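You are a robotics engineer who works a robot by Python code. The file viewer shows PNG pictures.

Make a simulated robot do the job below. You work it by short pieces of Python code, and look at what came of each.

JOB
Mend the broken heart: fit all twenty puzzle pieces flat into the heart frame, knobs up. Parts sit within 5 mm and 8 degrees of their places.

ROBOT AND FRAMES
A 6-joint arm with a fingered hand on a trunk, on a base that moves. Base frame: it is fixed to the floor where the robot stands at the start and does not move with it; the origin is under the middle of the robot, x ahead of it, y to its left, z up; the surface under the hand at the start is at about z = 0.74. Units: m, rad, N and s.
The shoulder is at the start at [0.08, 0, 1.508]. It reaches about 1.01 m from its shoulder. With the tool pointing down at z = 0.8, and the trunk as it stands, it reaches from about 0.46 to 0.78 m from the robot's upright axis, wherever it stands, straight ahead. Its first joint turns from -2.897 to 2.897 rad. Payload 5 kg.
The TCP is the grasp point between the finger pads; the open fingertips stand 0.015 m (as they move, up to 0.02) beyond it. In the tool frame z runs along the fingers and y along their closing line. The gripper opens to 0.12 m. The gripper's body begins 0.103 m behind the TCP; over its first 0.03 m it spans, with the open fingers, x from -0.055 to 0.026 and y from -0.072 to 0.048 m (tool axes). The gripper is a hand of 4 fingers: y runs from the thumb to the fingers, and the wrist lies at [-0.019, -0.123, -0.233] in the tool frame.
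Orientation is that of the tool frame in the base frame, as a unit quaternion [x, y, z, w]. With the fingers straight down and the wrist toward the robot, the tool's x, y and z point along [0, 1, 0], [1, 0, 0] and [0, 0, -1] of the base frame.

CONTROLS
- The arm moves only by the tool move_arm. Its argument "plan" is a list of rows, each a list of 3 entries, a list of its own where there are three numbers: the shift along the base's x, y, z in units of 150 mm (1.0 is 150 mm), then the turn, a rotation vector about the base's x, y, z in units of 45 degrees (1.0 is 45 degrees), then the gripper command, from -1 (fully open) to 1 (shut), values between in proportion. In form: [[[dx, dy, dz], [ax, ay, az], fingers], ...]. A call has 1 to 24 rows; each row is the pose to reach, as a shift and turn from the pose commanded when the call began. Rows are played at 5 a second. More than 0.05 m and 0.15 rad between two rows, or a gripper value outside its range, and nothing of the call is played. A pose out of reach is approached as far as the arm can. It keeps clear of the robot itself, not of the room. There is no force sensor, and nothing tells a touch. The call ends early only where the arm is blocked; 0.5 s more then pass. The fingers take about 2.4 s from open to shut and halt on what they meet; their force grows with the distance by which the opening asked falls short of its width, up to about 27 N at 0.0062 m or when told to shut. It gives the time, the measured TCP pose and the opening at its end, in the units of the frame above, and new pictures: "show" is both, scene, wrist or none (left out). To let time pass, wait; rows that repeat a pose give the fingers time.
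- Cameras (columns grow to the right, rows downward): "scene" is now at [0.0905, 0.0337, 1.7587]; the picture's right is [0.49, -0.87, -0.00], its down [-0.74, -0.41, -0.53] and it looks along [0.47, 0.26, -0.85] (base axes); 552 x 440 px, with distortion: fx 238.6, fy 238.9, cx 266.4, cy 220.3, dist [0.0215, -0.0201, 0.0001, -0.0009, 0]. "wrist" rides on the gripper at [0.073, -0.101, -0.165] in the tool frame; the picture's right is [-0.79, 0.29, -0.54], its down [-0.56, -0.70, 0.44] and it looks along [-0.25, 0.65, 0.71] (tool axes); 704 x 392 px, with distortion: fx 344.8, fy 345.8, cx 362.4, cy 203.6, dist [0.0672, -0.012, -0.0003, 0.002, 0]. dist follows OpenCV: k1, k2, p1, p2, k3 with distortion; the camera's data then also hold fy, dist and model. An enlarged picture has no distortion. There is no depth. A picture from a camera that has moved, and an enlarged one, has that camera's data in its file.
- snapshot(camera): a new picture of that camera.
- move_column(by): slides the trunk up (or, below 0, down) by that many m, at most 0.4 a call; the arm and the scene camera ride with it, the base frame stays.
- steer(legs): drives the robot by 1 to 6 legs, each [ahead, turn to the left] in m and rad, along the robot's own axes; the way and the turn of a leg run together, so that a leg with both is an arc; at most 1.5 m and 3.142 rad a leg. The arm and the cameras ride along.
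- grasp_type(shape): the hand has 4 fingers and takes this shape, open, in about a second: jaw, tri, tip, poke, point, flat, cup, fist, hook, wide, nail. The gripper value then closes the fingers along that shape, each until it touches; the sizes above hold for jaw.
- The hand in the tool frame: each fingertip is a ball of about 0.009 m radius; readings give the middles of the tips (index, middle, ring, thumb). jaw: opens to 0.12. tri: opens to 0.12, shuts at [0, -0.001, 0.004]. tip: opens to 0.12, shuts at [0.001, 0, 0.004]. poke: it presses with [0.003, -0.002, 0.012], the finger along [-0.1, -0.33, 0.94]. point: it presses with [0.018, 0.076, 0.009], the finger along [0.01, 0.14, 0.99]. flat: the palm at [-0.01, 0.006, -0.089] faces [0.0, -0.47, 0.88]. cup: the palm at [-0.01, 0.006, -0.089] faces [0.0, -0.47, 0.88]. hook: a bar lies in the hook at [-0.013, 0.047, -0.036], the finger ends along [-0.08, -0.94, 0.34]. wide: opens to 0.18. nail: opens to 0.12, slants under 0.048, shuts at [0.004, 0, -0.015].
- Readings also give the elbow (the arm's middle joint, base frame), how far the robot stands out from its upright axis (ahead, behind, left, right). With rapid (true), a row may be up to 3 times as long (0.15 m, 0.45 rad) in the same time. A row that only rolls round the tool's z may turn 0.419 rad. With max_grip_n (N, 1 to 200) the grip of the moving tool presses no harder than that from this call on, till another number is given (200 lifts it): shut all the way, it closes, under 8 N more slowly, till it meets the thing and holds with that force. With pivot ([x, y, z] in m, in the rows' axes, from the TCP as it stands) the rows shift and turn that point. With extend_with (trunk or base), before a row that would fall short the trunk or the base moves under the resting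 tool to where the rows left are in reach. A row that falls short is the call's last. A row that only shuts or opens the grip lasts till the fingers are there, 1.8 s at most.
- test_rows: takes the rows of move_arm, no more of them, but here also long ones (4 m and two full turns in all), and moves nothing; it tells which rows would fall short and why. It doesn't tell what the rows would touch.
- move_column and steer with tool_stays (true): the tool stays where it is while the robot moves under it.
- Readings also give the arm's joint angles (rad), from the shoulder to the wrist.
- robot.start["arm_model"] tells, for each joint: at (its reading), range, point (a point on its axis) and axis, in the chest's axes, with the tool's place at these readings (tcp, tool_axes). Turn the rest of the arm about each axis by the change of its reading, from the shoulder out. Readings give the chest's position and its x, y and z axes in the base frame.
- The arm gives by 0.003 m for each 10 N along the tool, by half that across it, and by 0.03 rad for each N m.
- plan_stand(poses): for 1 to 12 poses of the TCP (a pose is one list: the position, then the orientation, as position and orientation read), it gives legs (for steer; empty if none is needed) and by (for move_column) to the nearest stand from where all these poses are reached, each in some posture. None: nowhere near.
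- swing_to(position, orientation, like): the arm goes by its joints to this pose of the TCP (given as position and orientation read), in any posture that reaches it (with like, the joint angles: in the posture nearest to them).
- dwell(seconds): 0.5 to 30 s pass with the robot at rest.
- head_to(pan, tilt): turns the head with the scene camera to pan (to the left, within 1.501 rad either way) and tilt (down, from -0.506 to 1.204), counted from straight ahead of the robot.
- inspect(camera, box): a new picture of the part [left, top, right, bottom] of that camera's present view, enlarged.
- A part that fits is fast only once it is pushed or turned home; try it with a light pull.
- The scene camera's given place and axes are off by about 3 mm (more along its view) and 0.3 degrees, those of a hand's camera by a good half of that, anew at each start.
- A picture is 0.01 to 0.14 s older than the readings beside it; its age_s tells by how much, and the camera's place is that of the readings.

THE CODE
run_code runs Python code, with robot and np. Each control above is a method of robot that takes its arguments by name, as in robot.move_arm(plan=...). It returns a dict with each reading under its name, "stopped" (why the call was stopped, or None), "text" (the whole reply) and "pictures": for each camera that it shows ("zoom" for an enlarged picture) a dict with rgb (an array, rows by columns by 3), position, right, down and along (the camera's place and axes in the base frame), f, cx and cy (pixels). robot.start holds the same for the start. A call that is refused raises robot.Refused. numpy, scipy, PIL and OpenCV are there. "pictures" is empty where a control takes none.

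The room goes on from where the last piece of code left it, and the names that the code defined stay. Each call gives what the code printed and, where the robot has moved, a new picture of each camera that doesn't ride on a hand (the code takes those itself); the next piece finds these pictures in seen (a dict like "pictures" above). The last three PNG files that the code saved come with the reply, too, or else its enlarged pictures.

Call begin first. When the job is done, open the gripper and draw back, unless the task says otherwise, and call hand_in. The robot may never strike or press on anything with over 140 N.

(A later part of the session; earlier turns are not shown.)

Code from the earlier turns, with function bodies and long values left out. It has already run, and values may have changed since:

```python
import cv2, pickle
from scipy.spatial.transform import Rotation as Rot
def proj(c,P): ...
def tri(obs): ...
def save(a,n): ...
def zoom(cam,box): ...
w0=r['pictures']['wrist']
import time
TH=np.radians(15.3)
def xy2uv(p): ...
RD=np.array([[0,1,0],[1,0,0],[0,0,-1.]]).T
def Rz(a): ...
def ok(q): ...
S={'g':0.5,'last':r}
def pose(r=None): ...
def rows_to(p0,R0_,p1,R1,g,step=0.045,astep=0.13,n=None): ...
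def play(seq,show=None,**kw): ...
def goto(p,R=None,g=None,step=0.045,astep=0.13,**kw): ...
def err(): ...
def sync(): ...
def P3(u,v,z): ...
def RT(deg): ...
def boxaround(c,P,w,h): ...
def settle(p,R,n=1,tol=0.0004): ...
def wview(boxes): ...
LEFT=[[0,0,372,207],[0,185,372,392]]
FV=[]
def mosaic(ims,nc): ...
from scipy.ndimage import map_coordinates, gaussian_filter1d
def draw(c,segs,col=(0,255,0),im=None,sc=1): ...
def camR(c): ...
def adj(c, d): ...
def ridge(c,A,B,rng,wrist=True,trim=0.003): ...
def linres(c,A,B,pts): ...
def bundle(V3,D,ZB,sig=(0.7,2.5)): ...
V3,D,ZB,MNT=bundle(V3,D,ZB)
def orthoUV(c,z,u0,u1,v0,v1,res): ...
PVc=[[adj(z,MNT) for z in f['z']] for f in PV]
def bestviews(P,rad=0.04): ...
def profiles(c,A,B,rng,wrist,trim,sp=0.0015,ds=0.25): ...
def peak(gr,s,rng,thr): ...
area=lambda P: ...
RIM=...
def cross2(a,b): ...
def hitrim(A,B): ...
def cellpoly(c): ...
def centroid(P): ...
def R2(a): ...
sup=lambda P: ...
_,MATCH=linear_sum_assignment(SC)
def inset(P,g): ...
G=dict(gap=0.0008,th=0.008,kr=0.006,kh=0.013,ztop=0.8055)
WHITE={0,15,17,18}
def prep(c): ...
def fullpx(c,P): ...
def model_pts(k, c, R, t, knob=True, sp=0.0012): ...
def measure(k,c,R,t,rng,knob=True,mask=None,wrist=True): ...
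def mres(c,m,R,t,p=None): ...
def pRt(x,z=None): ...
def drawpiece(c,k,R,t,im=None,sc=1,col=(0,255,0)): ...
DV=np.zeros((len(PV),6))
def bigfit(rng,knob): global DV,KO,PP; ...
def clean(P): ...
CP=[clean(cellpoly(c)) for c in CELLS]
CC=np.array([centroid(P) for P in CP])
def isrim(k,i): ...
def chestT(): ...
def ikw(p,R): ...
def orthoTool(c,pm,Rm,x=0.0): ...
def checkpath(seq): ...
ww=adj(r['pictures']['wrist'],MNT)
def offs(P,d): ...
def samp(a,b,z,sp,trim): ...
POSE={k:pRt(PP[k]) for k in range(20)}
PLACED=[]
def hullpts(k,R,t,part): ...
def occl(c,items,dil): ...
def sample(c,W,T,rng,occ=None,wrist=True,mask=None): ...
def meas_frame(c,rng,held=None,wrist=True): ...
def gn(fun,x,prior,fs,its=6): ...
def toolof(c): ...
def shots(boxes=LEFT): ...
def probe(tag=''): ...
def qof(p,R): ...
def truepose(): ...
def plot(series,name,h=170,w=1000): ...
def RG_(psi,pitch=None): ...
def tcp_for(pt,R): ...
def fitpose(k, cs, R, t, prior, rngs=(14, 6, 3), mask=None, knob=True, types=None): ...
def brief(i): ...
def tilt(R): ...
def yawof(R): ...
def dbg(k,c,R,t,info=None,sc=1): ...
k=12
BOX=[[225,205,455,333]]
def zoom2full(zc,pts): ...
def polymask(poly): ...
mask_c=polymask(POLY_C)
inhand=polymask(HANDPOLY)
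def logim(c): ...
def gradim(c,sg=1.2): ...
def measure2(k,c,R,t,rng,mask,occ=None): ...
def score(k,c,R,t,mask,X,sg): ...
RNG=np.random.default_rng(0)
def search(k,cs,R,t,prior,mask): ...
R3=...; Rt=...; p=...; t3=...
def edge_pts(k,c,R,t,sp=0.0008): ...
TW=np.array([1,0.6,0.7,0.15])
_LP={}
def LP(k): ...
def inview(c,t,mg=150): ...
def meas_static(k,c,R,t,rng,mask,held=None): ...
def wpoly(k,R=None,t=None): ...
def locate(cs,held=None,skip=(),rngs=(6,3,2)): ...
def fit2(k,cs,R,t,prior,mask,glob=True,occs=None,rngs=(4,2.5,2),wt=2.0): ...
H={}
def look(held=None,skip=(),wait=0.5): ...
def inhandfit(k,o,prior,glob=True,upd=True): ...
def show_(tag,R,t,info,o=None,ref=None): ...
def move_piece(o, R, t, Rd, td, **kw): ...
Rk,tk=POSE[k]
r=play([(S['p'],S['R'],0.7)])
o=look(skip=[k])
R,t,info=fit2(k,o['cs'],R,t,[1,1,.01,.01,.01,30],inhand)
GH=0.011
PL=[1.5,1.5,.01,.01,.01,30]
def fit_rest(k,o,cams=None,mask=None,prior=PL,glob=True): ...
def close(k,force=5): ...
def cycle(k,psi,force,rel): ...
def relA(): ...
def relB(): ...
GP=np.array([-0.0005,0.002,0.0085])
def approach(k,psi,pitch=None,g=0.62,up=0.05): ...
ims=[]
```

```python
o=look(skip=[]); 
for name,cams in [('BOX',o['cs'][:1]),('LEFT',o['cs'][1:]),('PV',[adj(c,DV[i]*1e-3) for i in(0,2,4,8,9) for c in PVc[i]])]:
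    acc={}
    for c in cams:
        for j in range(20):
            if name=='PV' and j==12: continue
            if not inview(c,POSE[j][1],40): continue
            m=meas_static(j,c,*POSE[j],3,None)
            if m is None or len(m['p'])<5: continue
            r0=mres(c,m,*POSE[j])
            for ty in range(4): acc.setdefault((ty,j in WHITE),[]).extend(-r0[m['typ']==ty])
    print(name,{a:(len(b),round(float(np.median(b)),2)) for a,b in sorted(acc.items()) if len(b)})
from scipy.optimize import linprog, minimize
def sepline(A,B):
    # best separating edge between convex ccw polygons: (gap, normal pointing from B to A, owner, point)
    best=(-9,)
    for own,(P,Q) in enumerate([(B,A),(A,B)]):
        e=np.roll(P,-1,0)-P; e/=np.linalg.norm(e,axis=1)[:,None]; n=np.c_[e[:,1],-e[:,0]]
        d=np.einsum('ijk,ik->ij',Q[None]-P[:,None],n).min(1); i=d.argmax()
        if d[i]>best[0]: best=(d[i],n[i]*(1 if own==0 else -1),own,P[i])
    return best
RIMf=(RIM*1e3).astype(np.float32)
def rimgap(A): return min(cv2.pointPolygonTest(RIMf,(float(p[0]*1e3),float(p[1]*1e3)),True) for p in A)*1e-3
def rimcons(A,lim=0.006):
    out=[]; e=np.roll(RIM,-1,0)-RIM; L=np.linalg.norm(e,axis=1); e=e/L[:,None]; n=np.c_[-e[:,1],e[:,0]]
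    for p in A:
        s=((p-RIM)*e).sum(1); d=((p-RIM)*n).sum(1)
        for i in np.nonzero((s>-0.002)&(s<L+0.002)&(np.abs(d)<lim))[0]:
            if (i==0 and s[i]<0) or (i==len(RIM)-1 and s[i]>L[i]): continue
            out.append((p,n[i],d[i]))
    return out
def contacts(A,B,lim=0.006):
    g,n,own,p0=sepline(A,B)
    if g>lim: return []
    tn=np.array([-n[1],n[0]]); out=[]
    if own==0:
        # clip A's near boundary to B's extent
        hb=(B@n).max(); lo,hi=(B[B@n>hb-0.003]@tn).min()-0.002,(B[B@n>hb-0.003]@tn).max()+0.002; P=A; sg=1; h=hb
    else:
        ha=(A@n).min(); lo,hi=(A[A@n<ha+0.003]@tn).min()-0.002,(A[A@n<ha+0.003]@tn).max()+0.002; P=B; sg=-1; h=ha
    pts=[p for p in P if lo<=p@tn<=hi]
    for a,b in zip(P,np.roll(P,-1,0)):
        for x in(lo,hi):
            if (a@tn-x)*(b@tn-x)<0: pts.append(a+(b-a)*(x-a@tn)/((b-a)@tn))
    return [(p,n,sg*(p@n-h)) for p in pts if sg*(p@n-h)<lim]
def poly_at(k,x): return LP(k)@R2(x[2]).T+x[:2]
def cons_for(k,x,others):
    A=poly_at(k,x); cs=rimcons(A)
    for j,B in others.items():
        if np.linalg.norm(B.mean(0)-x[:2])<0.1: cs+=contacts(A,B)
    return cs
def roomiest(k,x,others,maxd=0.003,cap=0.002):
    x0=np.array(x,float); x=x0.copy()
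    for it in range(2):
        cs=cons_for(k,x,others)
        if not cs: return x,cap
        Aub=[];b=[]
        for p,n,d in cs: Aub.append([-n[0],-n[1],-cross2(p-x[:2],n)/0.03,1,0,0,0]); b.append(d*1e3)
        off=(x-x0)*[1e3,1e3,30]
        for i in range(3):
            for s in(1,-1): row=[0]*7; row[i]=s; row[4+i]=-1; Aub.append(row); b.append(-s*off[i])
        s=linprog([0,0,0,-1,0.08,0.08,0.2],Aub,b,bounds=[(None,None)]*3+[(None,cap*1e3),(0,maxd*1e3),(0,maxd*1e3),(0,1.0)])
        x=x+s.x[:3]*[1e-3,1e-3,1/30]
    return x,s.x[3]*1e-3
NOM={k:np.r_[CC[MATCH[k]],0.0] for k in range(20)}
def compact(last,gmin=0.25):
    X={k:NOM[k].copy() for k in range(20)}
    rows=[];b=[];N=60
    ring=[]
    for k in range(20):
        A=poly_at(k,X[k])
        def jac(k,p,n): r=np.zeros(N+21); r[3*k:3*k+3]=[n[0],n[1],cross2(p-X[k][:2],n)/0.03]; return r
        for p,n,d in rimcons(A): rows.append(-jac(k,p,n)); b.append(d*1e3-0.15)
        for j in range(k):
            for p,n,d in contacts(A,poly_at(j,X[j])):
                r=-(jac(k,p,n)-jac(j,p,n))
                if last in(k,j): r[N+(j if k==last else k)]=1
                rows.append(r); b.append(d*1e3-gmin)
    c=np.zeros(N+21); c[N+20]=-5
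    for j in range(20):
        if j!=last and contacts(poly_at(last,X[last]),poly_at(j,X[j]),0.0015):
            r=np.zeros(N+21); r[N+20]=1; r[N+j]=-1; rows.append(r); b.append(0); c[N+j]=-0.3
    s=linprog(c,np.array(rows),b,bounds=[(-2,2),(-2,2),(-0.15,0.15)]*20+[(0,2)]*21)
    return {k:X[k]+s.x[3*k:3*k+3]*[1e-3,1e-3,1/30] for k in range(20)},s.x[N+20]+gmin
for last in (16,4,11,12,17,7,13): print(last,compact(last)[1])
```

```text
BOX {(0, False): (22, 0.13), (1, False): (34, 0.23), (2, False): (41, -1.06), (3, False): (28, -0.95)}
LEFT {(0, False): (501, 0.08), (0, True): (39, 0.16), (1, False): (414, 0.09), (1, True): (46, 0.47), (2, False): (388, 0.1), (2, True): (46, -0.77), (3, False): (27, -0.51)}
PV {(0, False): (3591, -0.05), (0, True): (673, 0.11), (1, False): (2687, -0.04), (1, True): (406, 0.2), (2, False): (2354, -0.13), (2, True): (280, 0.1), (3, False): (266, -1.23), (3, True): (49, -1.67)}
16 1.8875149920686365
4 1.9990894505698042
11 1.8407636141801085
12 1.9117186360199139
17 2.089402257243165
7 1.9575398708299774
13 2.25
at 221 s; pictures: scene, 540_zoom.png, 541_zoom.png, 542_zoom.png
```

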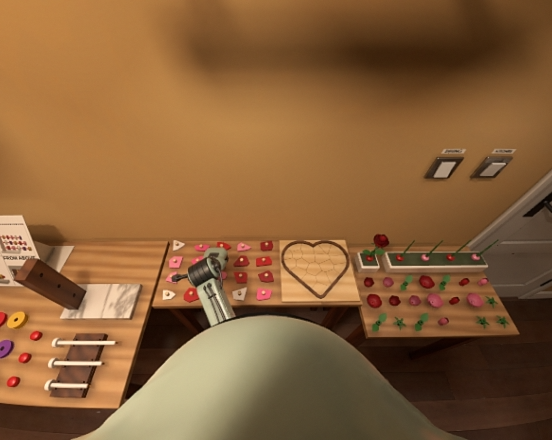

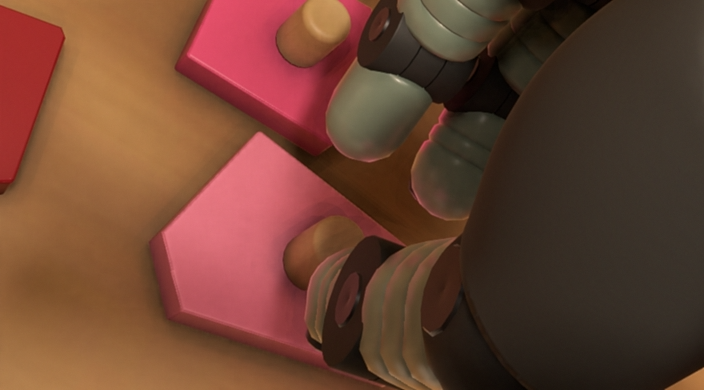

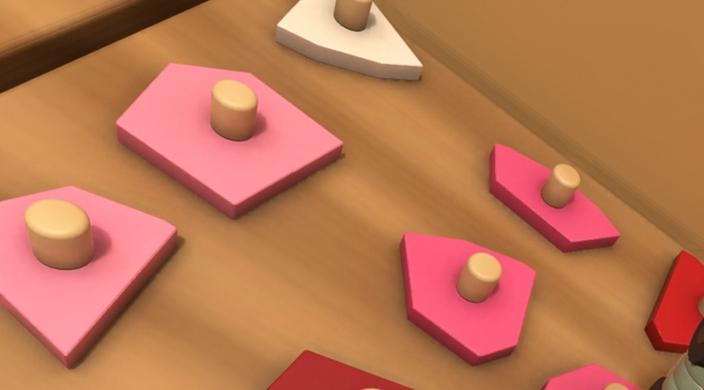

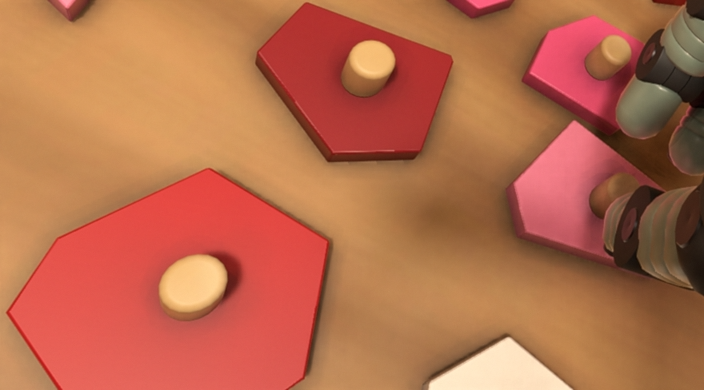

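```python
G['thv']=0.00775
def edge_pts(k,c,R,t,sp=0.0008):
    L=LP(k); cl=R.T@(c['position']-t); out=[]
    for i in range(len(L)):
        a,b=L[i],L[(i+1)%len(L)]; e=b-a; ln=np.linalg.norm(e)
        if ln<0.004: continue
        e/=ln; n=np.array([e[1],-e[0]]); s=np.linspace(0.0012,ln-0.0012,max(2,int(ln/sp))); wv=((cl[:2]-a)@n)/cl[2]*G['th']
        for z,ty in ([(0,0)] if wv<0.0001 else [(0,1),(-G['thv'],2)] if wv>0.0009 else [(-0.0015,3)]):
            o=[0.0,0.0001,0.0,0.0][ty]
            out.append(np.c_[a+s[:,None]*e-o*n,np.full(len(s),z),np.tile(np.r_[e,0,ty,i],(len(s),1))])
    if not out: return np.zeros((0,8))
    E=np.vstack(out); lam=(0.016-E[:,2])/(cl[2]-E[:,2]); hid=np.zeros(len(E),bool)
    for fr in np.linspace(0,1,6): hid|=np.linalg.norm(E[:,:2]+(cl[:2]-E[:,:2])*(lam*fr)[:,None],axis=1)<G['kr']+0.0012
    return E[~hid]
PLANS={}
for last in (16,17,4,13):
    X,c=compact(last); rem=set(range(20)); seq=[]
    while rem:
        cand=[]
        for k in ([last] if len(rem)==20 else rem):
            x,cl=roomiest(k,X[k],{j:poly_at(j,X[j]) for j in rem if j!=k},0.004,0.0022)
            cand.append((round(cl*1e3,2),-np.linalg.norm(X[k][:2]-X[last][:2]),k))
        cl,_,k=max(cand); seq.append((k,cl)); rem.remove(k)
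    PLANS[last]=(X,seq[::-1]); print(last,seq[::-1])
def drawplan(X,poses=None):
    im=np.full((1000,1000,3),255,np.uint8); px=lambda P:np.round(np.c_[(0.04-xy2uv(P)[:,1]),(0.87-xy2uv(P)[:,0])]/0.0003*16).astype(np.int32)
    cv2.polylines(im,[px(RIM)],True,(120,60,0),1,cv2.LINE_AA,4)
    for k in X:
        cv2.polylines(im,[px(poly_at(k,X[k]))],True,(200,0,0),1,cv2.LINE_AA,4); c=px(X[k][None,:2])[0]//16; cv2.circle(im,tuple(map(int,c)),20,(0,0,0)); cv2.putText(im,str(k),(int(c[0])-12,int(c[1])+6),0,0.6,(0,0,0),2)
    return im
save(drawplan(PLANS[16][0]),'a.png')
```

```text
16 [(2, np.float64(2.2)), (9, np.float64(2.2)), (3, np.float64(2.2)), (13, np.float64(2.2)), (18, np.float64(2.2)), (8, np.float64(2.2)), (5, np.float64(1.86)), (19, np.float64(2.2)), (6, np.float64(2.11)), (15, np.float64(2.1)), (1, np.float64(2.17)), (7, np.float64(2.13)), (14, np.float64(2.2)), (17, np.float64(2.2)), (11, np.float64(1.58)), (0, np.float64(2.2)), (10, np.float64(2.2)), (12, np.float64(1.66)), (4, np.float64(1.51)), (16, np.float64(1.89))]
17 [(1, np.float64(2.2)), (15, np.float64(2.2)), (6, np.float64(2.2)), (7, np.float64(2.1)), (2, np.float64(2.2)), (9, np.float64(2.2)), (3, np.float64(2.2)), (0, np.float64(2.2)), (18, np.float64(2.2)), (13, np.float64(2.2)), (8, np.float64(2.2)), (4, np.float64(2.2)), (14, np.float64(2.2)), (10, np.float64(2.2)), (12, np.float64(1.81)), (5, np.float64(1.86)), (11, np.float64(1.99)), (16, np.float64(1.4)), (19, np.float64(1.78)), (17, np.float64(2.09))]
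4 [(15, np.float64(2.2)), (1, np.float64(2.2)), (6, np.float64(2.2)), (7, np.float64(2.03)), (19, np.float64(2.2)), (17, np.float64(2.19)), (14, np.float64(2.2)), (11, np.float64(1.56)), (13, np.float64(2.2)), (5, np.float64(2.03)), (16, np.float64(1.68)), (8, np.float64(1.35)), (10, np.float64(2.2)), (0, np.float64(1.75)), (2, np.float64(1.7)), (12, np.float64(1.67)), (9, np.float64(1.61)), (18, np.float64(2.2)), (3, np.float64(1.68)), (4, np.float64(2.0))]
13 [(2, np.float64(2.2)), (9, np.float64(2.2)), (3, np.float64(2.1)), (18, np.float64(2.2)), (4, np.float64(2.2)), (8, np.float64(2.2)), (5, np.float64(2.2)), (16, np.float64(2.2)), (12, np.float64(1.98)), (0, np.float64(1.19)), (10, np.float64(1.17)), (11, np.float64(2.2)), (14, np.float64(1.22)), (19, np.float64(2.18)), (17, np.float64(1.28)), (6, np.float64(1.36)), (7, np.float64(2.2)), (15, np.float64(1.25)), (1, np.float64(1.04)), (13, np.float64(1.09))]
at 221 s; pictures: a.png
```

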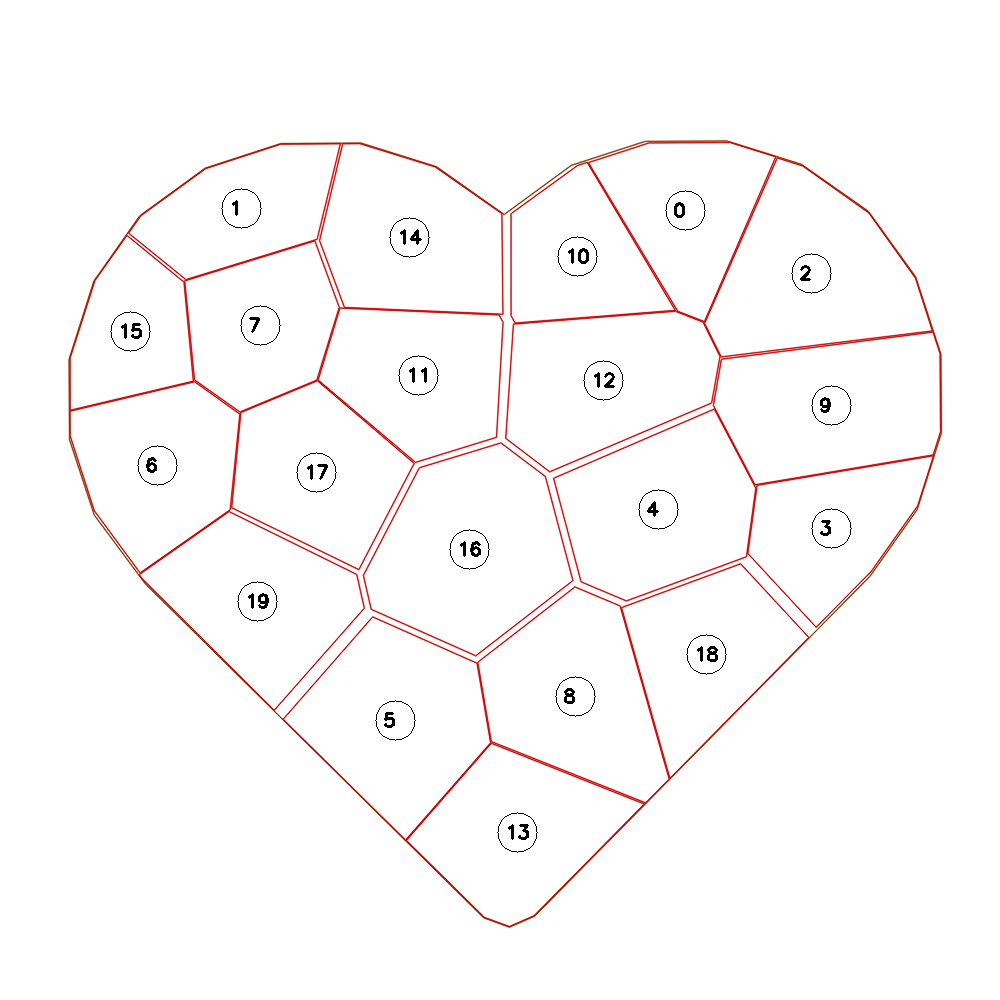

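```python
FIN=PLANS[16][0]
print('shift mm',{k:round(np.linalg.norm(FIN[k][:2]-NOM[k][:2])*1e3,1) for k in range(20)})
ORDER=[2,9,0,10,3,12,4,1,15,14,7,6,19,17,11,13,8,18,5,16]
print([(k,round(roomiest(k,FIN[k],{j:poly_at(j,FIN[j]) for j in ORDER[:i]},0.004,0.0022)[1]*1e3,1)) for i,k in enumerate(ORDER)])
ROSE,e=tri([(adj(FV[4]['full'],MNT),(372,28)),(ww,(307,320)),(adj(w0,MNT),(372,172))]); print('rose',xy2uv(ROSE),ROSE[2],e)
def chain(pts,n=5):
    out=[]
    for a,b in zip(pts[:-1],pts[1:]): out+=[np.array(a)+(np.array(b)-np.array(a))*s for s in np.linspace(0,1,n,endpoint=False)]
    return out+[np.array(pts[-1])]
HS=np.array(chain([(11,18,4.5,9),(10,34,-11,10.5),(9,47,-39,11),(8,42,-93,11)])+chain([(-11,18,4.5,9),(-12,35,-11,10.5),(-13,49,-39,11),(-14,43,-93,11)])+chain([(-35,32,-50,10),(-36,40,-93,11)])+chain([(0,-18.5,3,9.5),(0,-29,-20,11),(0,-40,-59,16),(5,-30,-110,20)])+[(-47,40,-105,8),(18,40,-105,8),(-19,-50,-140,42),(-19.5,-123,-233,62),(73,-101,-165,28)])*1e-3
HS[:,2]+=0.0025
def wall_u(v): return 0.8775-0.007*v
def clear_wall(p,R):
    W=HS[:,:3]@R.T+p; uv=xy2uv(W); return (wall_u(uv[:,1])-uv[:,0]-HS[:,3]).min()
def clear_rose(p,R):
    W=HS[:,:3]@R.T+p; return (np.linalg.norm(W-ROSE,axis=1)-HS[:,3]).min()-0.035
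def clear_knobs(p,R,tops):
    if not len(tops): return 0.05
    W=HS[:,:3]@R.T+p; T=np.array(tops); d=np.maximum(np.linalg.norm(W[:,None,:2]-T[None,:,:2],axis=2)-0.006,0); h=np.maximum(W[:,None,2]-T[None,:,2]-0.016,0)
    return (np.hypot(d,h)-HS[:,3:4]).min()
def reach(p,R):
    m=checkpath([(p,R,0),(p+[0,0,0.06],R,0)]); return -1 if m is None else m.min()
ZP=0.8175
def feas(t,tops,psi,pitch=None):
    R=RG_(psi,pitch); p=tcp_for(t+[0,0,GH],R); return reach(p,R),clear_wall(p,R),clear_knobs(p,R,tops),clear_rose(p,R)
PS=np.arange(-120,131,10)
def sym(f): return '.' if f[0]<0.05 else 'W' if f[1]<0.005 else 'R' if f[3]<0.015 else 'K' if f[2]<0.001 else 'k' if f[2]<0.003 else '#'
print(' '*22+''.join('|' if p%60==0 else ' ' for p in PS),'(-120..130)')
for i,k in enumerate(ORDER):
    turn=-yawof(POSE[k][0]); a=''.join(sym(feas(POSE[k][1],[POSE[j][1] for j in ORDER[i+1:]],p)) for p in PS)
    b=''.join(sym(feas(np.r_[FIN[k][:2],ZP],[np.r_[FIN[j][:2],ZP] for j in ORDER[:i]],p)) for p in PS)
    print('%2d turn %5.0f  pick   %s   place %s'%(k,turn,a,b))
```

```text
shift mm {0: np.float64(1.1), 1: np.float64(0.3), 2: np.float64(0.4), 3: np.float64(1.3), 4: np.float64(1.2), 5: np.float64(1.0), 6: np.float64(1.1), 7: np.float64(1.1), 8: np.float64(0.8), 9: np.float64(0.4), 10: np.float64(1.6), 11: np.float64(1.8), 12: np.float64(1.2), 13: np.float64(0.3), 14: np.float64(0.4), 15: np.float64(0.4), 16: np.float64(0.5), 17: np.float64(1.8), 18: np.float64(1.5), 19: np.float64(1.8)}
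[(2, np.float64(2.2)), (9, np.float64(2.2)), (0, np.float64(2.2)), (10, np.float64(2.2)), (3, np.float64(2.2)), (12, np.float64(2.2)), (4, np.float64(2.2)), (1, np.float64(2.2)), (15, np.float64(2.2)), (14, np.float64(2.2)), (7, np.float64(1.4)), (6, np.float64(1.2)), (19, np.float64(2.2)), (17, np.float64(2.2)), (11, np.float64(0.9)), (13, np.float64(2.2)), (8, np.float64(1.3)), (18, np.float64(0.6)), (5, np.float64(1.0)), (16, np.float64(1.9))]
rose [ 0.75771179 -0.34332094] 0.9382675783585861 [array([ 0.4, -0.1]), array([-0.6, -0.3]), array([-0. ,  0.5])]
                      |     |     |     |     |  (-120..130)
 2 turn   -26  pick   .....W#######WWWWWWWWW....   place WWWW#############.........
 9 turn   180  pick   ...#####################..   place WW#######kKKkkKKKkR.......
 0 turn   144  pick   ...........WWWWWWWW.......   place .WWWW############W........
10 turn    20  pick   ......####################   place WWWWWKKKKKK########.......
 3 turn    40  pick   ...WWW#######WWWWWWWWW....   place #######kKKKKkKKKKk##......
12 turn    11  pick   .....####################.   place WWW######KKKKkKKKKk#......
 4 turn    13  pick   ..WWWW###WWWWWWWWWWWWW....   place ###########kKk#kKKk###....
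 1 turn    22  pick   .......######WWWWWWWWW....   place WWWWW###########WWW##.....
15 turn    90  pick   .......###################   place .WWW##################W...
14 turn   155  pick   ....##################....   place WWWWW###############......
 7 turn  -163  pick   ....####################WW   place .WWWKk##KKKKKKKKKKKKKk....
 6 turn    89  pick   .....###################W.   place ..#######kKKk#kKKk####....
19 turn   144  pick   .....################.....   place ..###################.....
17 turn   -30  pick   .......#################..   place .####################.....
11 turn   -17  pick   ......####################   place WWW######kKK#kKKk#####....
13 turn  -132  pick   .....##################...   place .##################.......
 8 turn   102  pick   ....####################W.   place .##################.......
18 turn  -152  pick   ......#################...   place ####kk##########k##k......
 5 turn  -129  pick   ........###############...   place ..##################......
16 turn  -139  pick   .......###################   place .####################.....
at 221 s; pictures: none, as the robot has not moved
```

```python
NB={k:[j for j in range(20) if j!=k and sepline(poly_at(k,FIN[k]),poly_at(j,FIN[j]))[0]<0.006] for k in range(20)}
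memo={}
def room(k,placed):
    key=(k,frozenset(j for j in NB[k] if j in placed))
    if key not in memo: memo[key]=roomiest(k,FIN[k],{j:poly_at(j,FIN[j]) for j in key[1]},0.004,0.0025)[1]*1e3
    return memo[key]
def cost(order):
    if order.index(0)<max(order.index(5),order.index(1)): return 1e9
    return sum(1/max(room(k,set(order[:i])),0.1)**3 for i,k in enumerate(order))
cur=[2,9,3,13,18,8,5,19,6,15,1,7,14,17,11,0,10,12,4,16]; cc=cost(cur); best=(cc,cur); t0=time.time()
for it in range(12000):
    n=list(cur); i,j=RNG.integers(1,19,2); n.insert(j,n.pop(i)); c=cost(n)
    if c<cc-0.03*(1-it/12000)*np.log(RNG.random()): cur,cc=n,c
    if cc<best[0]: best=(cc,cur)
    if time.time()-t0>60: break
ORDER=best[1]; print(best[0],[(k,round(float(room(k,set(ORDER[:i]))),1)) for i,k in enumerate(ORDER)])
print(' '*22+''.join('|' if p%60==0 else ' ' for p in PS),'(-120..130)')
for i,k in enumerate(ORDER):
    turn=-yawof(POSE[k][0]); a=''.join(sym(feas(POSE[k][1],[POSE[j][1] for j in ORDER[i+1:]],p)) for p in PS)
    b=''.join(sym(feas(np.r_[FIN[k][:2],ZP],[np.r_[FIN[j][:2],ZP] for j in ORDER[:i]],p)) for p in PS)
    print('%2d turn %5.0f  pick   %s   place %s'%(k,turn,a,b))
```

```text
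2.145384938660309 [(2, 2.5), (1, 2.5), (9, 2.5), (3, 2.2), (15, 2.5), (13, 2.5), (6, 2.5), (18, 2.5), (7, 2.1), (8, 2.4), (5, 1.9), (14, 2.4), (4, 2.5), (19, 1.8), (0, 2.5), (17, 2.4), (11, 1.6), (10, 2.5), (12, 1.4), (16, 1.9)]
                      |     |     |     |     |  (-120..130)
 2 turn   -26  pick   .....W#######WWWWWWWWW....   place WWWW#############.........
 1 turn    22  pick   .......######WWWWWWWWW....   place WWWWW###########WWW##.....
 9 turn   180  pick   ...#####################..   place WW#######kKKkkKKKkR.......
 3 turn    40  pick   ...WWW#######WWWWWWWWW....   place #######kKKKKkKKKKk##......
15 turn    90  pick   .......###################   place .WWW##################W...
13 turn  -132  pick   .....##################...   place .##################.......
 6 turn    89  pick   .....###################W.   place ..#######kKKk#kKKk####....
18 turn  -152  pick   ......#################...   place ####################......
 7 turn  -163  pick   ....####################WW   place .WWWKk##KKKKKKKKKKKKKk....
 8 turn   102  pick   ....####################W.   place .kKKk#KKKk#########.......
 5 turn  -129  pick   ........###############...   place ..##################......
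14 turn   155  pick   ....##################....   place WWWWW###############......
 4 turn    13  pick   ..WWWW###WWWWWWWWWWWWW....   place ######################....
19 turn   144  pick   .....################.....   place ..###################.....
 0 turn   144  pick   ...........WWWWWWWW.......   place .WWWW############W........
17 turn   -30  pick   .......#################..   place .####################.....
11 turn   -17  pick   ......####################   place WWW######kKK#kKKk#####....
10 turn    20  pick   ......####################   place WWWWWKKKKKK########.......
12 turn    11  pick   .....####################.   place WWW######KKKKkKKKKk#......
16 turn  -139  pick   .......###################   place .####################.....
at 221 s; pictures: none, as the robot has not moved
```

```python
def goto(p,R=None,g=None,step=0.045,astep=0.13,**kw):
    R=S['R'] if R is None else R; g=S['g'] if g is None else g
    seq=rows_to(S['p'],S['R'],np.array(p,float),R,g,step,astep)
    cw=min(clear_wall(a,b) for a,b,_ in seq); cr=min(clear_rose(a,b) for a,b,_ in seq); m=checkpath(seq)
    if cw<0.002 or cr<0.008 or m is None or m.min()<0.0: raise RuntimeError('unsafe path wall %.4f rose %.4f reach %s'%(cw,cr,m))
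    return play(seq,**kw)
def psi_now(): return (yawof(S['R']@RD.T)-np.degrees(TH)+180)%360-180
ZC=0.872
def travel(pt,R,g=None,z=ZC):
    # pt: where the piece top would be; goes up, across (bowed toward the robot near the wall), at height z
    zt=tcp_for(np.r_[pt[:2],z+GH],R)
    if S['p'][2]<zt[2]-0.004: goto(np.r_[S['p'][:2],zt[2]],step=0.02)
    a0,a1=psi_now(),(yawof(R@RD.T)-np.degrees(TH)+180)%360-180
    best=None
    for um in (None,0.76,0.72,0.68):
        for fr in (0.5,0.25,0.75):
            mid=(S['p']+zt)/2; uv=xy2uv(mid); mid=mid if um is None else P3(um,uv[1],zt[2]); Rm=RG_(a0+(a1-a0)*fr)
            seq=rows_to(S['p'],S['R'],mid,Rm,0)+rows_to(mid,Rm,zt,R,0); m=checkpath(seq)
            if m is None: continue
            lim=min(clear_wall(S['p'],S['R']),clear_wall(zt,R),0.015)-0.0005
            if m.min()>0.03 and min(clear_wall(a,b) for a,b,_ in seq)>lim and min(clear_rose(a,b) for a,b,_ in seq)>0.012: best=(mid,Rm); break
        if best: break
    if best is None: raise RuntimeError('no path')
    g=S['g'] if g is None else g
    return play(rows_to(S['p'],S['R'],best[0],best[1],g,0.035,0.12)+rows_to(best[0],best[1],zt,R,g,0.035,0.12))
IMS=[]
def pick(k,psi):
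    travel(POSE[k][1],RG_(psi),g=0.62); approach(k,psi,up=0.04); o,R,t,info=close(k)
    goto(S['p']+[0,0,0.014],step=0.005)
    o=look(k); R,t,info=inhandfit(k,o,[.5,.5,.2,20,20,25]); show_('lifted',R,t,info,o); IMS.append(dbg(k,o['cs'][0],R,t,info))
    if info['inl']<0.6*info['tot'] or t[2]<POSE[k][1][2]+0.008: raise RuntimeError('bad hold')
    H['k']=k; H['from']=POSE.pop(k)
    if k in PLACED: PLACED.remove(k)
    return o,R,t
def xRt(x,z): return Rz(x[2]),np.array([x[0],x[1],z])
def gaps(k,A):
    g={'rim':rimgap(A)}
    for j in PLACED:
        if j!=k and j in NB[k]: g[j]=sepline(A,wpoly(j))[0]
    return {a:round(float(b)*1e3,1) for a,b in g.items()}
def bottom(k,R,t): return (np.c_[LP(k),np.full(len(LP(k)),-G['th'])]@R.T+t)
def obs(k,tag,goal,prior=(.4,.4,.15,12,12,15)):
    o=look(k); R,t,info=inhandfit(k,o,prior,upd=False)
    Rd,td=goal; B=bottom(k,R,t); e=np.linalg.norm((B-bottom(k,Rd,td))[:,:2],axis=1).max(); d=t-td
    dh=(o['R'].T@(t-o['p'])-H['t'])*1e3
    print('  %s err uvz %s yaw %.2f tilt %s max %.2f | gaps %s | fit %d/%d slip %s cam n%d md%.2f sd%.2f'%(tag,np.round(np.r_[xy2uv(d),d[2]]*1e3,2),(yawof(R)-yawof(Rd)+180)%360-180,tilt(R),e*1e3,gaps(k,B[:,:2]) if xy2uv(t)[1]<0.05 else '',info['inl'],info['tot'],np.round(dh,1),o['n'],o['md'],o['sd'][:3].max()))
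    H['last']=(o,R,t,info); return o,R,t,info,e
def hover(k):
    x,cl=roomiest(k,FIN[k],{j:wpoly(j) for j in PLACED},0.004,0.0025); H['x']=x; H['cl']=cl; print('  room %.2f'%(cl*1e3),np.round((x-FIN[k])*[1e3,1e3,57.3],2))
    Rd,td=xRt(x,ZP+0.008+0.006); Rt=Rd@H['R'].T
    travel(td,Rt); print('  psi',round(psi_now(),1))
    goto(td+[0,0,0.012]-Rt@H['t'],Rt,step=0.02)
    o,R,t,info,e=obs(k,'high',(Rd,td+[0,0,0.012])); move_piece(o,R,t,Rd,td+[0,0,-0.002],step=0.008)
    goal=xRt(x,ZP+0.008+0.002)
    for it in range(8):
        o,R,t,info,e=obs(k,'hover',goal)
        if info['inl']<0.5*info['tot']: raise RuntimeError('poor fit')
        gm=min(gaps(k,bottom(k,R,t)[:,:2]).values())
        if (gm>=min(1.3,cl*1e3-0.45) or it>4 and gm>cl*1e3-0.7) and t[2]-goal[1][2]<0.0025 and np.abs(tilt(R)).max()<1.2: break
        move_piece(o,R,t,*goal)
    else: raise RuntimeError('no convergence')
    IMS.append(dbg(k,o['cs'][0],R,t,info)); return o,R,t
IMS=[]; k=2
pick(2,-40); o,R,t=hover(2)
save(mosaic(IMS+[c['rgb'] for c in o['cs'][1:]],2),'a.png')
```

```text
pick 2 uvz [812.63 290.76 805.47] yaw 26.00 tilt [0. 0.] inl 344/372 sd [0.03, 0.02, 0.01, 0.01, 0.01, 1.1] cam n168 md0.26 sd0.33
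   grasp error [-0.11 -1.27  0.69]
   grasp error [ 0.45 -0.18  0.75]
   grasp error [ 0.38  0.12 -0.12]
closed w0.0008 uvz [813.93 289.29 805.84] yaw 26.16 tilt [0.11 0.72] inl 154/171 sd [0.11, 0.1, 0.22, 5.35, 7.87, 4.69] cam n163 md0.61 sd0.37
   tips [0.012, 0.0086, 0.004] [-0.0102, 0.0105, 0.005] [-0.0002, -0.0107, 0.0037] in tool [-0.48  4.14 19.99]
lifted uvz [813.46 289.29 819.2 ] yaw 25.58 tilt [0.81 0.97] inl 151/169 sd [0.07, 0.08, 0.17, 5.33, 8.52, 4.97] cam n177 md0.49 sd0.36
  room 2.50 [-2.14  1.41  0.  ]
  psi -65.7
  high err uvz [-0.41 -0.89 -0.3 ] yaw -4.87 tilt [-0.14  2.74] max 4.29 | gaps {'rim': 0.6} | fit 128/170 slip [-0.3  0.3 -0.1] cam n236 md0.15 sd0.20
  hover err uvz [-0.02  1.33  3.19] yaw 0.55 tilt [-2.19 -4.65] max 2.24 | gaps {'rim': 3.0} | fit 114/172 slip [-0.2  0.2  0. ] cam n295 md0.14 sd0.19
  hover err uvz [ 0.79 -0.17 -1.04] yaw 2.12 tilt [3.13 3.08] max 2.11 | gaps {'rim': 1.0} | fit 151/172 slip [ 0.1  0.6 -0.1] cam n274 md0.15 sd0.18
  hover err uvz [-0.7   0.35  0.37] yaw 0.36 tilt [-2.59 -2.52] max 0.99 | gaps {'rim': 3.2} | fit 110/169 slip [ 0.1  0.1 -0.2] cam n267 md0.16 sd0.19
  hover err uvz [ 1.22  0.76 -0.44] yaw 1.98 tilt [1.69 1.32] max 2.26 | gaps {'rim': 1.9} | fit 56/175 slip [ 1.6  0.5 -0.1] cam n256 md0.16 sd0.19
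Traceback (most recent call last):
  File "code38", line 65, in <module>
    pick(2,-40); o,R,t=hover(2)
                       ~~~~~^^^
  File "code38", line 58, in hover
    if info['inl']<0.5*info['tot']: raise RuntimeError('poor fit')
                                    ^^^^^^^^^^^^^^^^^^^^^^^^^^^^^^
RuntimeError: poor fit
at 248 s; pictures: scene, 603_zoom.png, 604_zoom.png, 605_zoom.png
```

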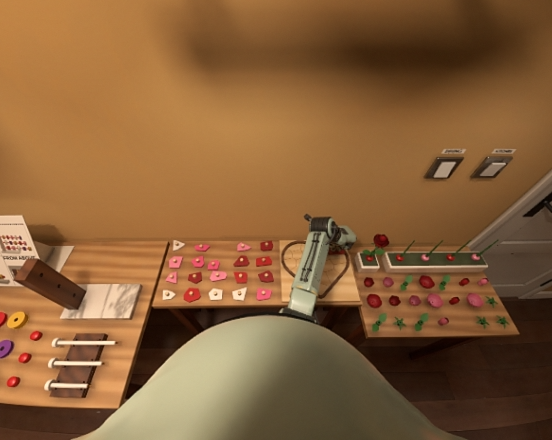

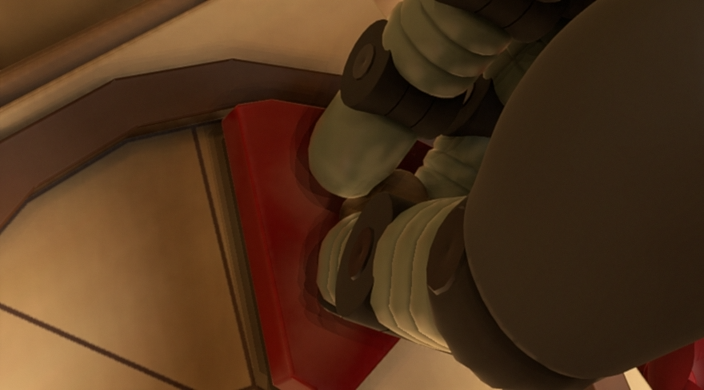

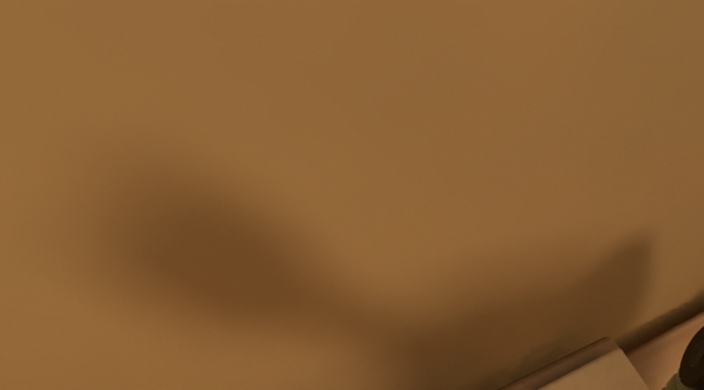

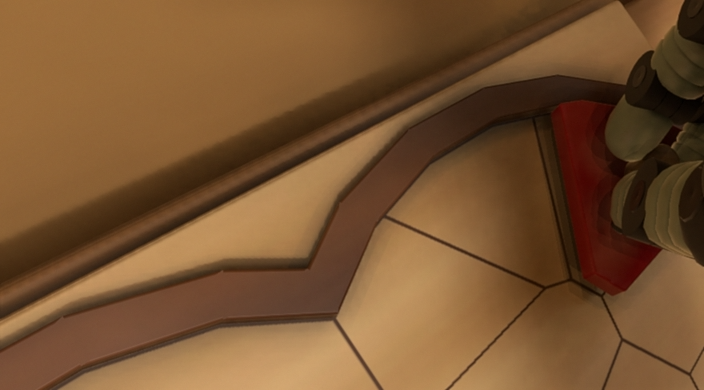

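```python
def gain(im): 
    im=im.astype(np.float32); return np.clip(255*(im/np.percentile(im,98))**0.7,0,255).astype(np.uint8)
def dbg(k,c,R,t,info=None,sc=1):
    im=drawpiece(c,k,R,t,im=gain(c['rgb']))
    if info:
        for cc,m in info['ms']:
            if cc is c:
                for p in m['uv']: cv2.circle(im,tuple(np.round(p).astype(int)),1,(0,0,255),-1)
    return im
o,R,t,info=H['last']; c=o['cs'][0]
Rh,th=o['R']@H['R'],o['p']+o['R']@H['t']
f=c['rgb'].astype(float); red=(f[...,0]-f[...,1])/(f[...,0]+f[...,1]+10); gb=(f[...,1]-f[...,2])/(f[...,0]+10)
g3=lambda a,lo,hi:np.repeat(np.clip((a-lo)/(hi-lo)*255,0,255).astype(np.uint8)[...,None],3,2)
save(mosaic([IMS[0],dbg(k,c,Rh,th),dbg(k,c,R,t,info),gain(c['rgb']),g3(red,0,0.8),g3(gb,0,0.45)],2),'a.png')
print(tilt(Rh),yawof(Rh),xy2uv(th),th[2],S['last']['fingertips'])
```

```text
[2.19 0.88] 1.3123850836668676 [ 0.78585865 -0.20108068] 0.8270202666803806 [[0.012, 0.0082, 0.0051], [-0.0121, 0.0116, 0.0038], [-0.0331, -0.006, -0.0761], [0.0002, -0.0108, 0.0032]]
at 248 s; pictures: a.png
```

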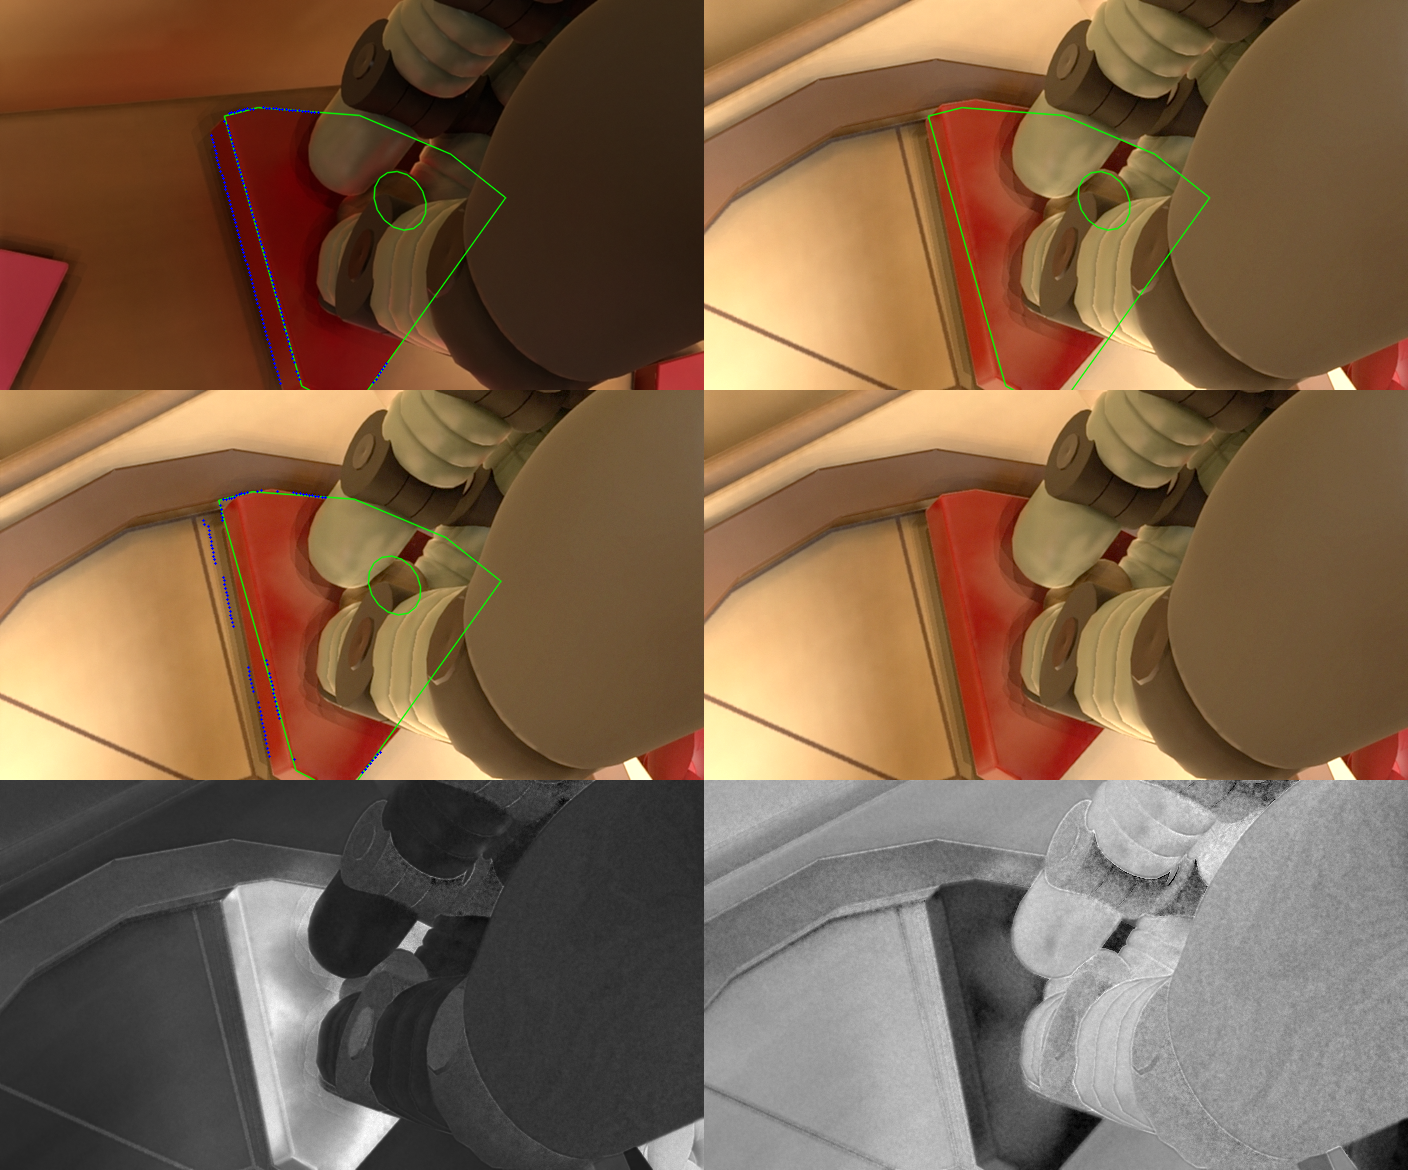

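```python
def feat(c):
    if 'F' not in c:
        L=np.log(c['rgb'].astype(np.float32)+14); c['F']=np.dstack([0.55*L.mean(2),1.6*(L[...,0]-L[...,1]),1.3*(L[...,1]-L[...,2])]).astype(np.float32)
    return c['F']
def gradim(c,sg=1.2):
    key='Gf%.1f'%sg
    if key not in c:
        L=cv2.GaussianBlur(feat(c),(0,0),sg); c[key]=(cv2.Sobel(L,cv2.CV_32F,1,0)/8,cv2.Sobel(L,cv2.CV_32F,0,1)/8)
    return c[key]
def score(k,c,R,t,mask,X,sg):
    E=edge_pts(k,c,R,t,0.0012); W=E[:,:3]@R.T+t; uv=proj(c,W); h,w=c['rgb'].shape[:2]
    m=(uv[:,0]>5)&(uv[:,0]<w-5)&(uv[:,1]>5)&(uv[:,1]<h-5)
    if mask is not None: m&=~mask(c,W)
    E,W,uv=E[m],W[m],uv[m]
    if len(E)==0: return np.zeros(len(X))
    Rs=Rot.from_rotvec(X[:,3:]*1e-3).as_matrix()
    Wn=np.einsum('nij,pj->npi',Rs,W-t)+t+X[:,None,:3]*1e-3; Tn=np.einsum('nij,pj->npi',Rs,E[:,3:6]@R.T)
    U=proj(c,Wn.reshape(-1,3)); d=proj(c,(Wn+1e-4*Tn).reshape(-1,3))-U; d/=np.linalg.norm(d,axis=1)[:,None]
    U=U.reshape(len(X),-1,2).astype(np.float32); d=d.reshape(len(X),-1,2); gx,gy=gradim(c,sg)
    gx=cv2.remap(gx,U[...,0],U[...,1],cv2.INTER_LINEAR); gy=cv2.remap(gy,U[...,0],U[...,1],cv2.INTER_LINEAR)
    a=np.linalg.norm(-gx*d[...,1:]+gy*d[...,:1],axis=2)-np.linalg.norm(gx*d[...,:1]+gy*d[...,1:],axis=2)
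    t1=E[:,6]==1
    return (np.tanh(np.maximum(a,0)*sg/np.where(t1,0.06,0.2))*np.where(t1,0.5,1.0)).sum(1)*1.5
def measure2(k,c,R,t,rng,mask,occ=None):
    E=edge_pts(k,c,R,t)
    if len(E)<3: return None
    W=E[:,:3]@R.T+t; uv=proj(c,W); h,w=c['rgb'].shape[:2]; mg=rng+4
    m=(uv[:,0]>mg)&(uv[:,0]<w-mg)&(uv[:,1]>mg)&(uv[:,1]<h-mg)&((W-c['position'])@c['along']>0.05)
    if mask is not None and m.any(): m&=~mask(c,W)
    if occ is not None and m.any(): ii=np.nonzero(m)[0]; m[ii]=~occ[np.round(uv[ii,1]).astype(int),np.round(uv[ii,0]).astype(int)]
    if m.sum()<3: return None
    E,W,uv=E[m],W[m],uv[m]
    d=proj(c,W+1e-4*E[:,3:6]@R.T)-uv; d/=np.linalg.norm(d,axis=1)[:,None]; nn=np.c_[-d[:,1],d[:,0]]
    o=proj(c,W+1e-4*np.c_[E[:,4],-E[:,3],E[:,5]]@R.T)-uv; nn*=np.sign((o*nn).sum(1))[:,None]
    s=np.arange(-rng-3,rng+3.01,0.25)
    pr=sum(cv2.remap(prep(c)['fl'],q[...,0].astype(np.float32),q[...,1].astype(np.float32),cv2.INTER_LINEAR) for q in[uv[:,None]+s[None,:,None]*nn[:,None]+o*d[:,None] for o in(-2,-1,0,1,2)])/5
    g=gaussian_filter1d(pr,2.5,axis=1,order=1)*4/(pr.mean(1,keepdims=True)+14)
    gr=np.sqrt((0.55*g.mean(2))**2+(1.6*(g[...,0]-g[...,1]))**2+(1.3*(g[...,1]-g[...,2]))**2); ty=E[:,6].astype(int)
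    dd,ok=peak(gr*np.exp(-0.5*(s/(rng*1.0))**2) if rng>3 else gr,s,rng,0.012)
    q=np.clip(gr.max(1)/0.06,0.1,1)
    return dict(p=E[ok,:3],n=nn[ok],uv=uv[ok]+dd[ok,None]*nn[ok],typ=ty[ok],eid=E[ok,7].astype(int),tot=len(E),q=q[ok])
def fit2(k,cs,R,t,prior,mask,glob=True,occs=None,rngs=(4,2.5,2),wt=1.0):
    prior=np.array(prior,float); x=search(k,cs,R,t,prior,mask) if glob else np.zeros(6)
    ps=lambda x:(Rot.from_rotvec(x[3:]*1e-3).as_matrix()@R,t+x[:3]*1e-3)
    for rng in rngs:
        ms=[(c,measure2(k,c,*ps(x),rng,mask,None if occs is None else occs[i])) for i,c in enumerate(cs)]; ms=[(c,m) for c,m in ms if m is not None and len(m['p'])]
        if not ms: return R,t,dict(n=0,inl=0,tot=0,ms=[])
        def fun(x):
            R_,t_=ps(x); return np.concatenate([mres(c,m,R_,t_) for c,m in ms]),np.concatenate([TW[m['typ']]*m['q'] for c,m in ms])*wt
        x,r0,sd=gn(fun,x,1/prior,max(rng/4,0.6))
    return ps(x)+(dict(n=len(r0),tot=sum(m['tot'] for c,m in ms),med=round(float(np.median(np.abs(r0))),2),inl=int((np.abs(r0)<1).sum()),sd=np.round(sd,2).tolist(),x=np.round(x,2).tolist(),ms=ms),)
TW=np.array([1,0.5,1.0,0.1])
BOX=[[215,205,475,350]]
ims=[]
for rep in range(3):
    o=look(k,wait=2.0); R,t,info=inhandfit(k,o,[1,1,.5,50,50,80],upd=False); show_('held',R,t,info,o); print(info['x'],o['x'].round(1)); ims.append(dbg(k,o['cs'][0],R,t,info))
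print(S['last']['fingertips'])
save(mosaic(ims,2),'a.png')
```

```text
held uvz [ 785.52 -201.95  827.13] yaw -3.74 tilt [2.99 2.71] inl 176/203 sd [0.06, 0.19, 0.34, 7.11, 9.47, 5.3] cam n275 md0.15 sd0.19
[-0.08, -0.88, 0.1, -37.49, 1.34, -87.43] [-0.8  0.6  0.5 -0.6 -0.3  0.3]
held uvz [ 785.45 -201.94  827.12] yaw -3.41 tilt [3.02 2.02] inl 165/203 sd [0.06, 0.19, 0.35, 7.99, 9.57, 5.43] cam n274 md0.15 sd0.19
[-0.16, -0.9, 0.07, -25.97, 5.76, -81.92] [-0.8  0.5  0.5 -0.6 -0.3  0.3]
held uvz [ 785.41 -201.98  827.04] yaw -3.45 tilt [2.9  1.87] inl 156/203 sd [0.06, 0.19, 0.36, 8.91, 9.73, 5.45] cam n276 md0.15 sd0.19
[-0.19, -0.93, 0.0, -22.81, 4.45, -82.73] [-0.8  0.6  0.5 -0.6 -0.3  0.3]
[[0.012, 0.0082, 0.0051], [-0.0121, 0.0116, 0.0038], [-0.0331, -0.006, -0.0761], [0.0002, -0.0108, 0.0032]]
at 254 s; pictures: scene, a.png
```

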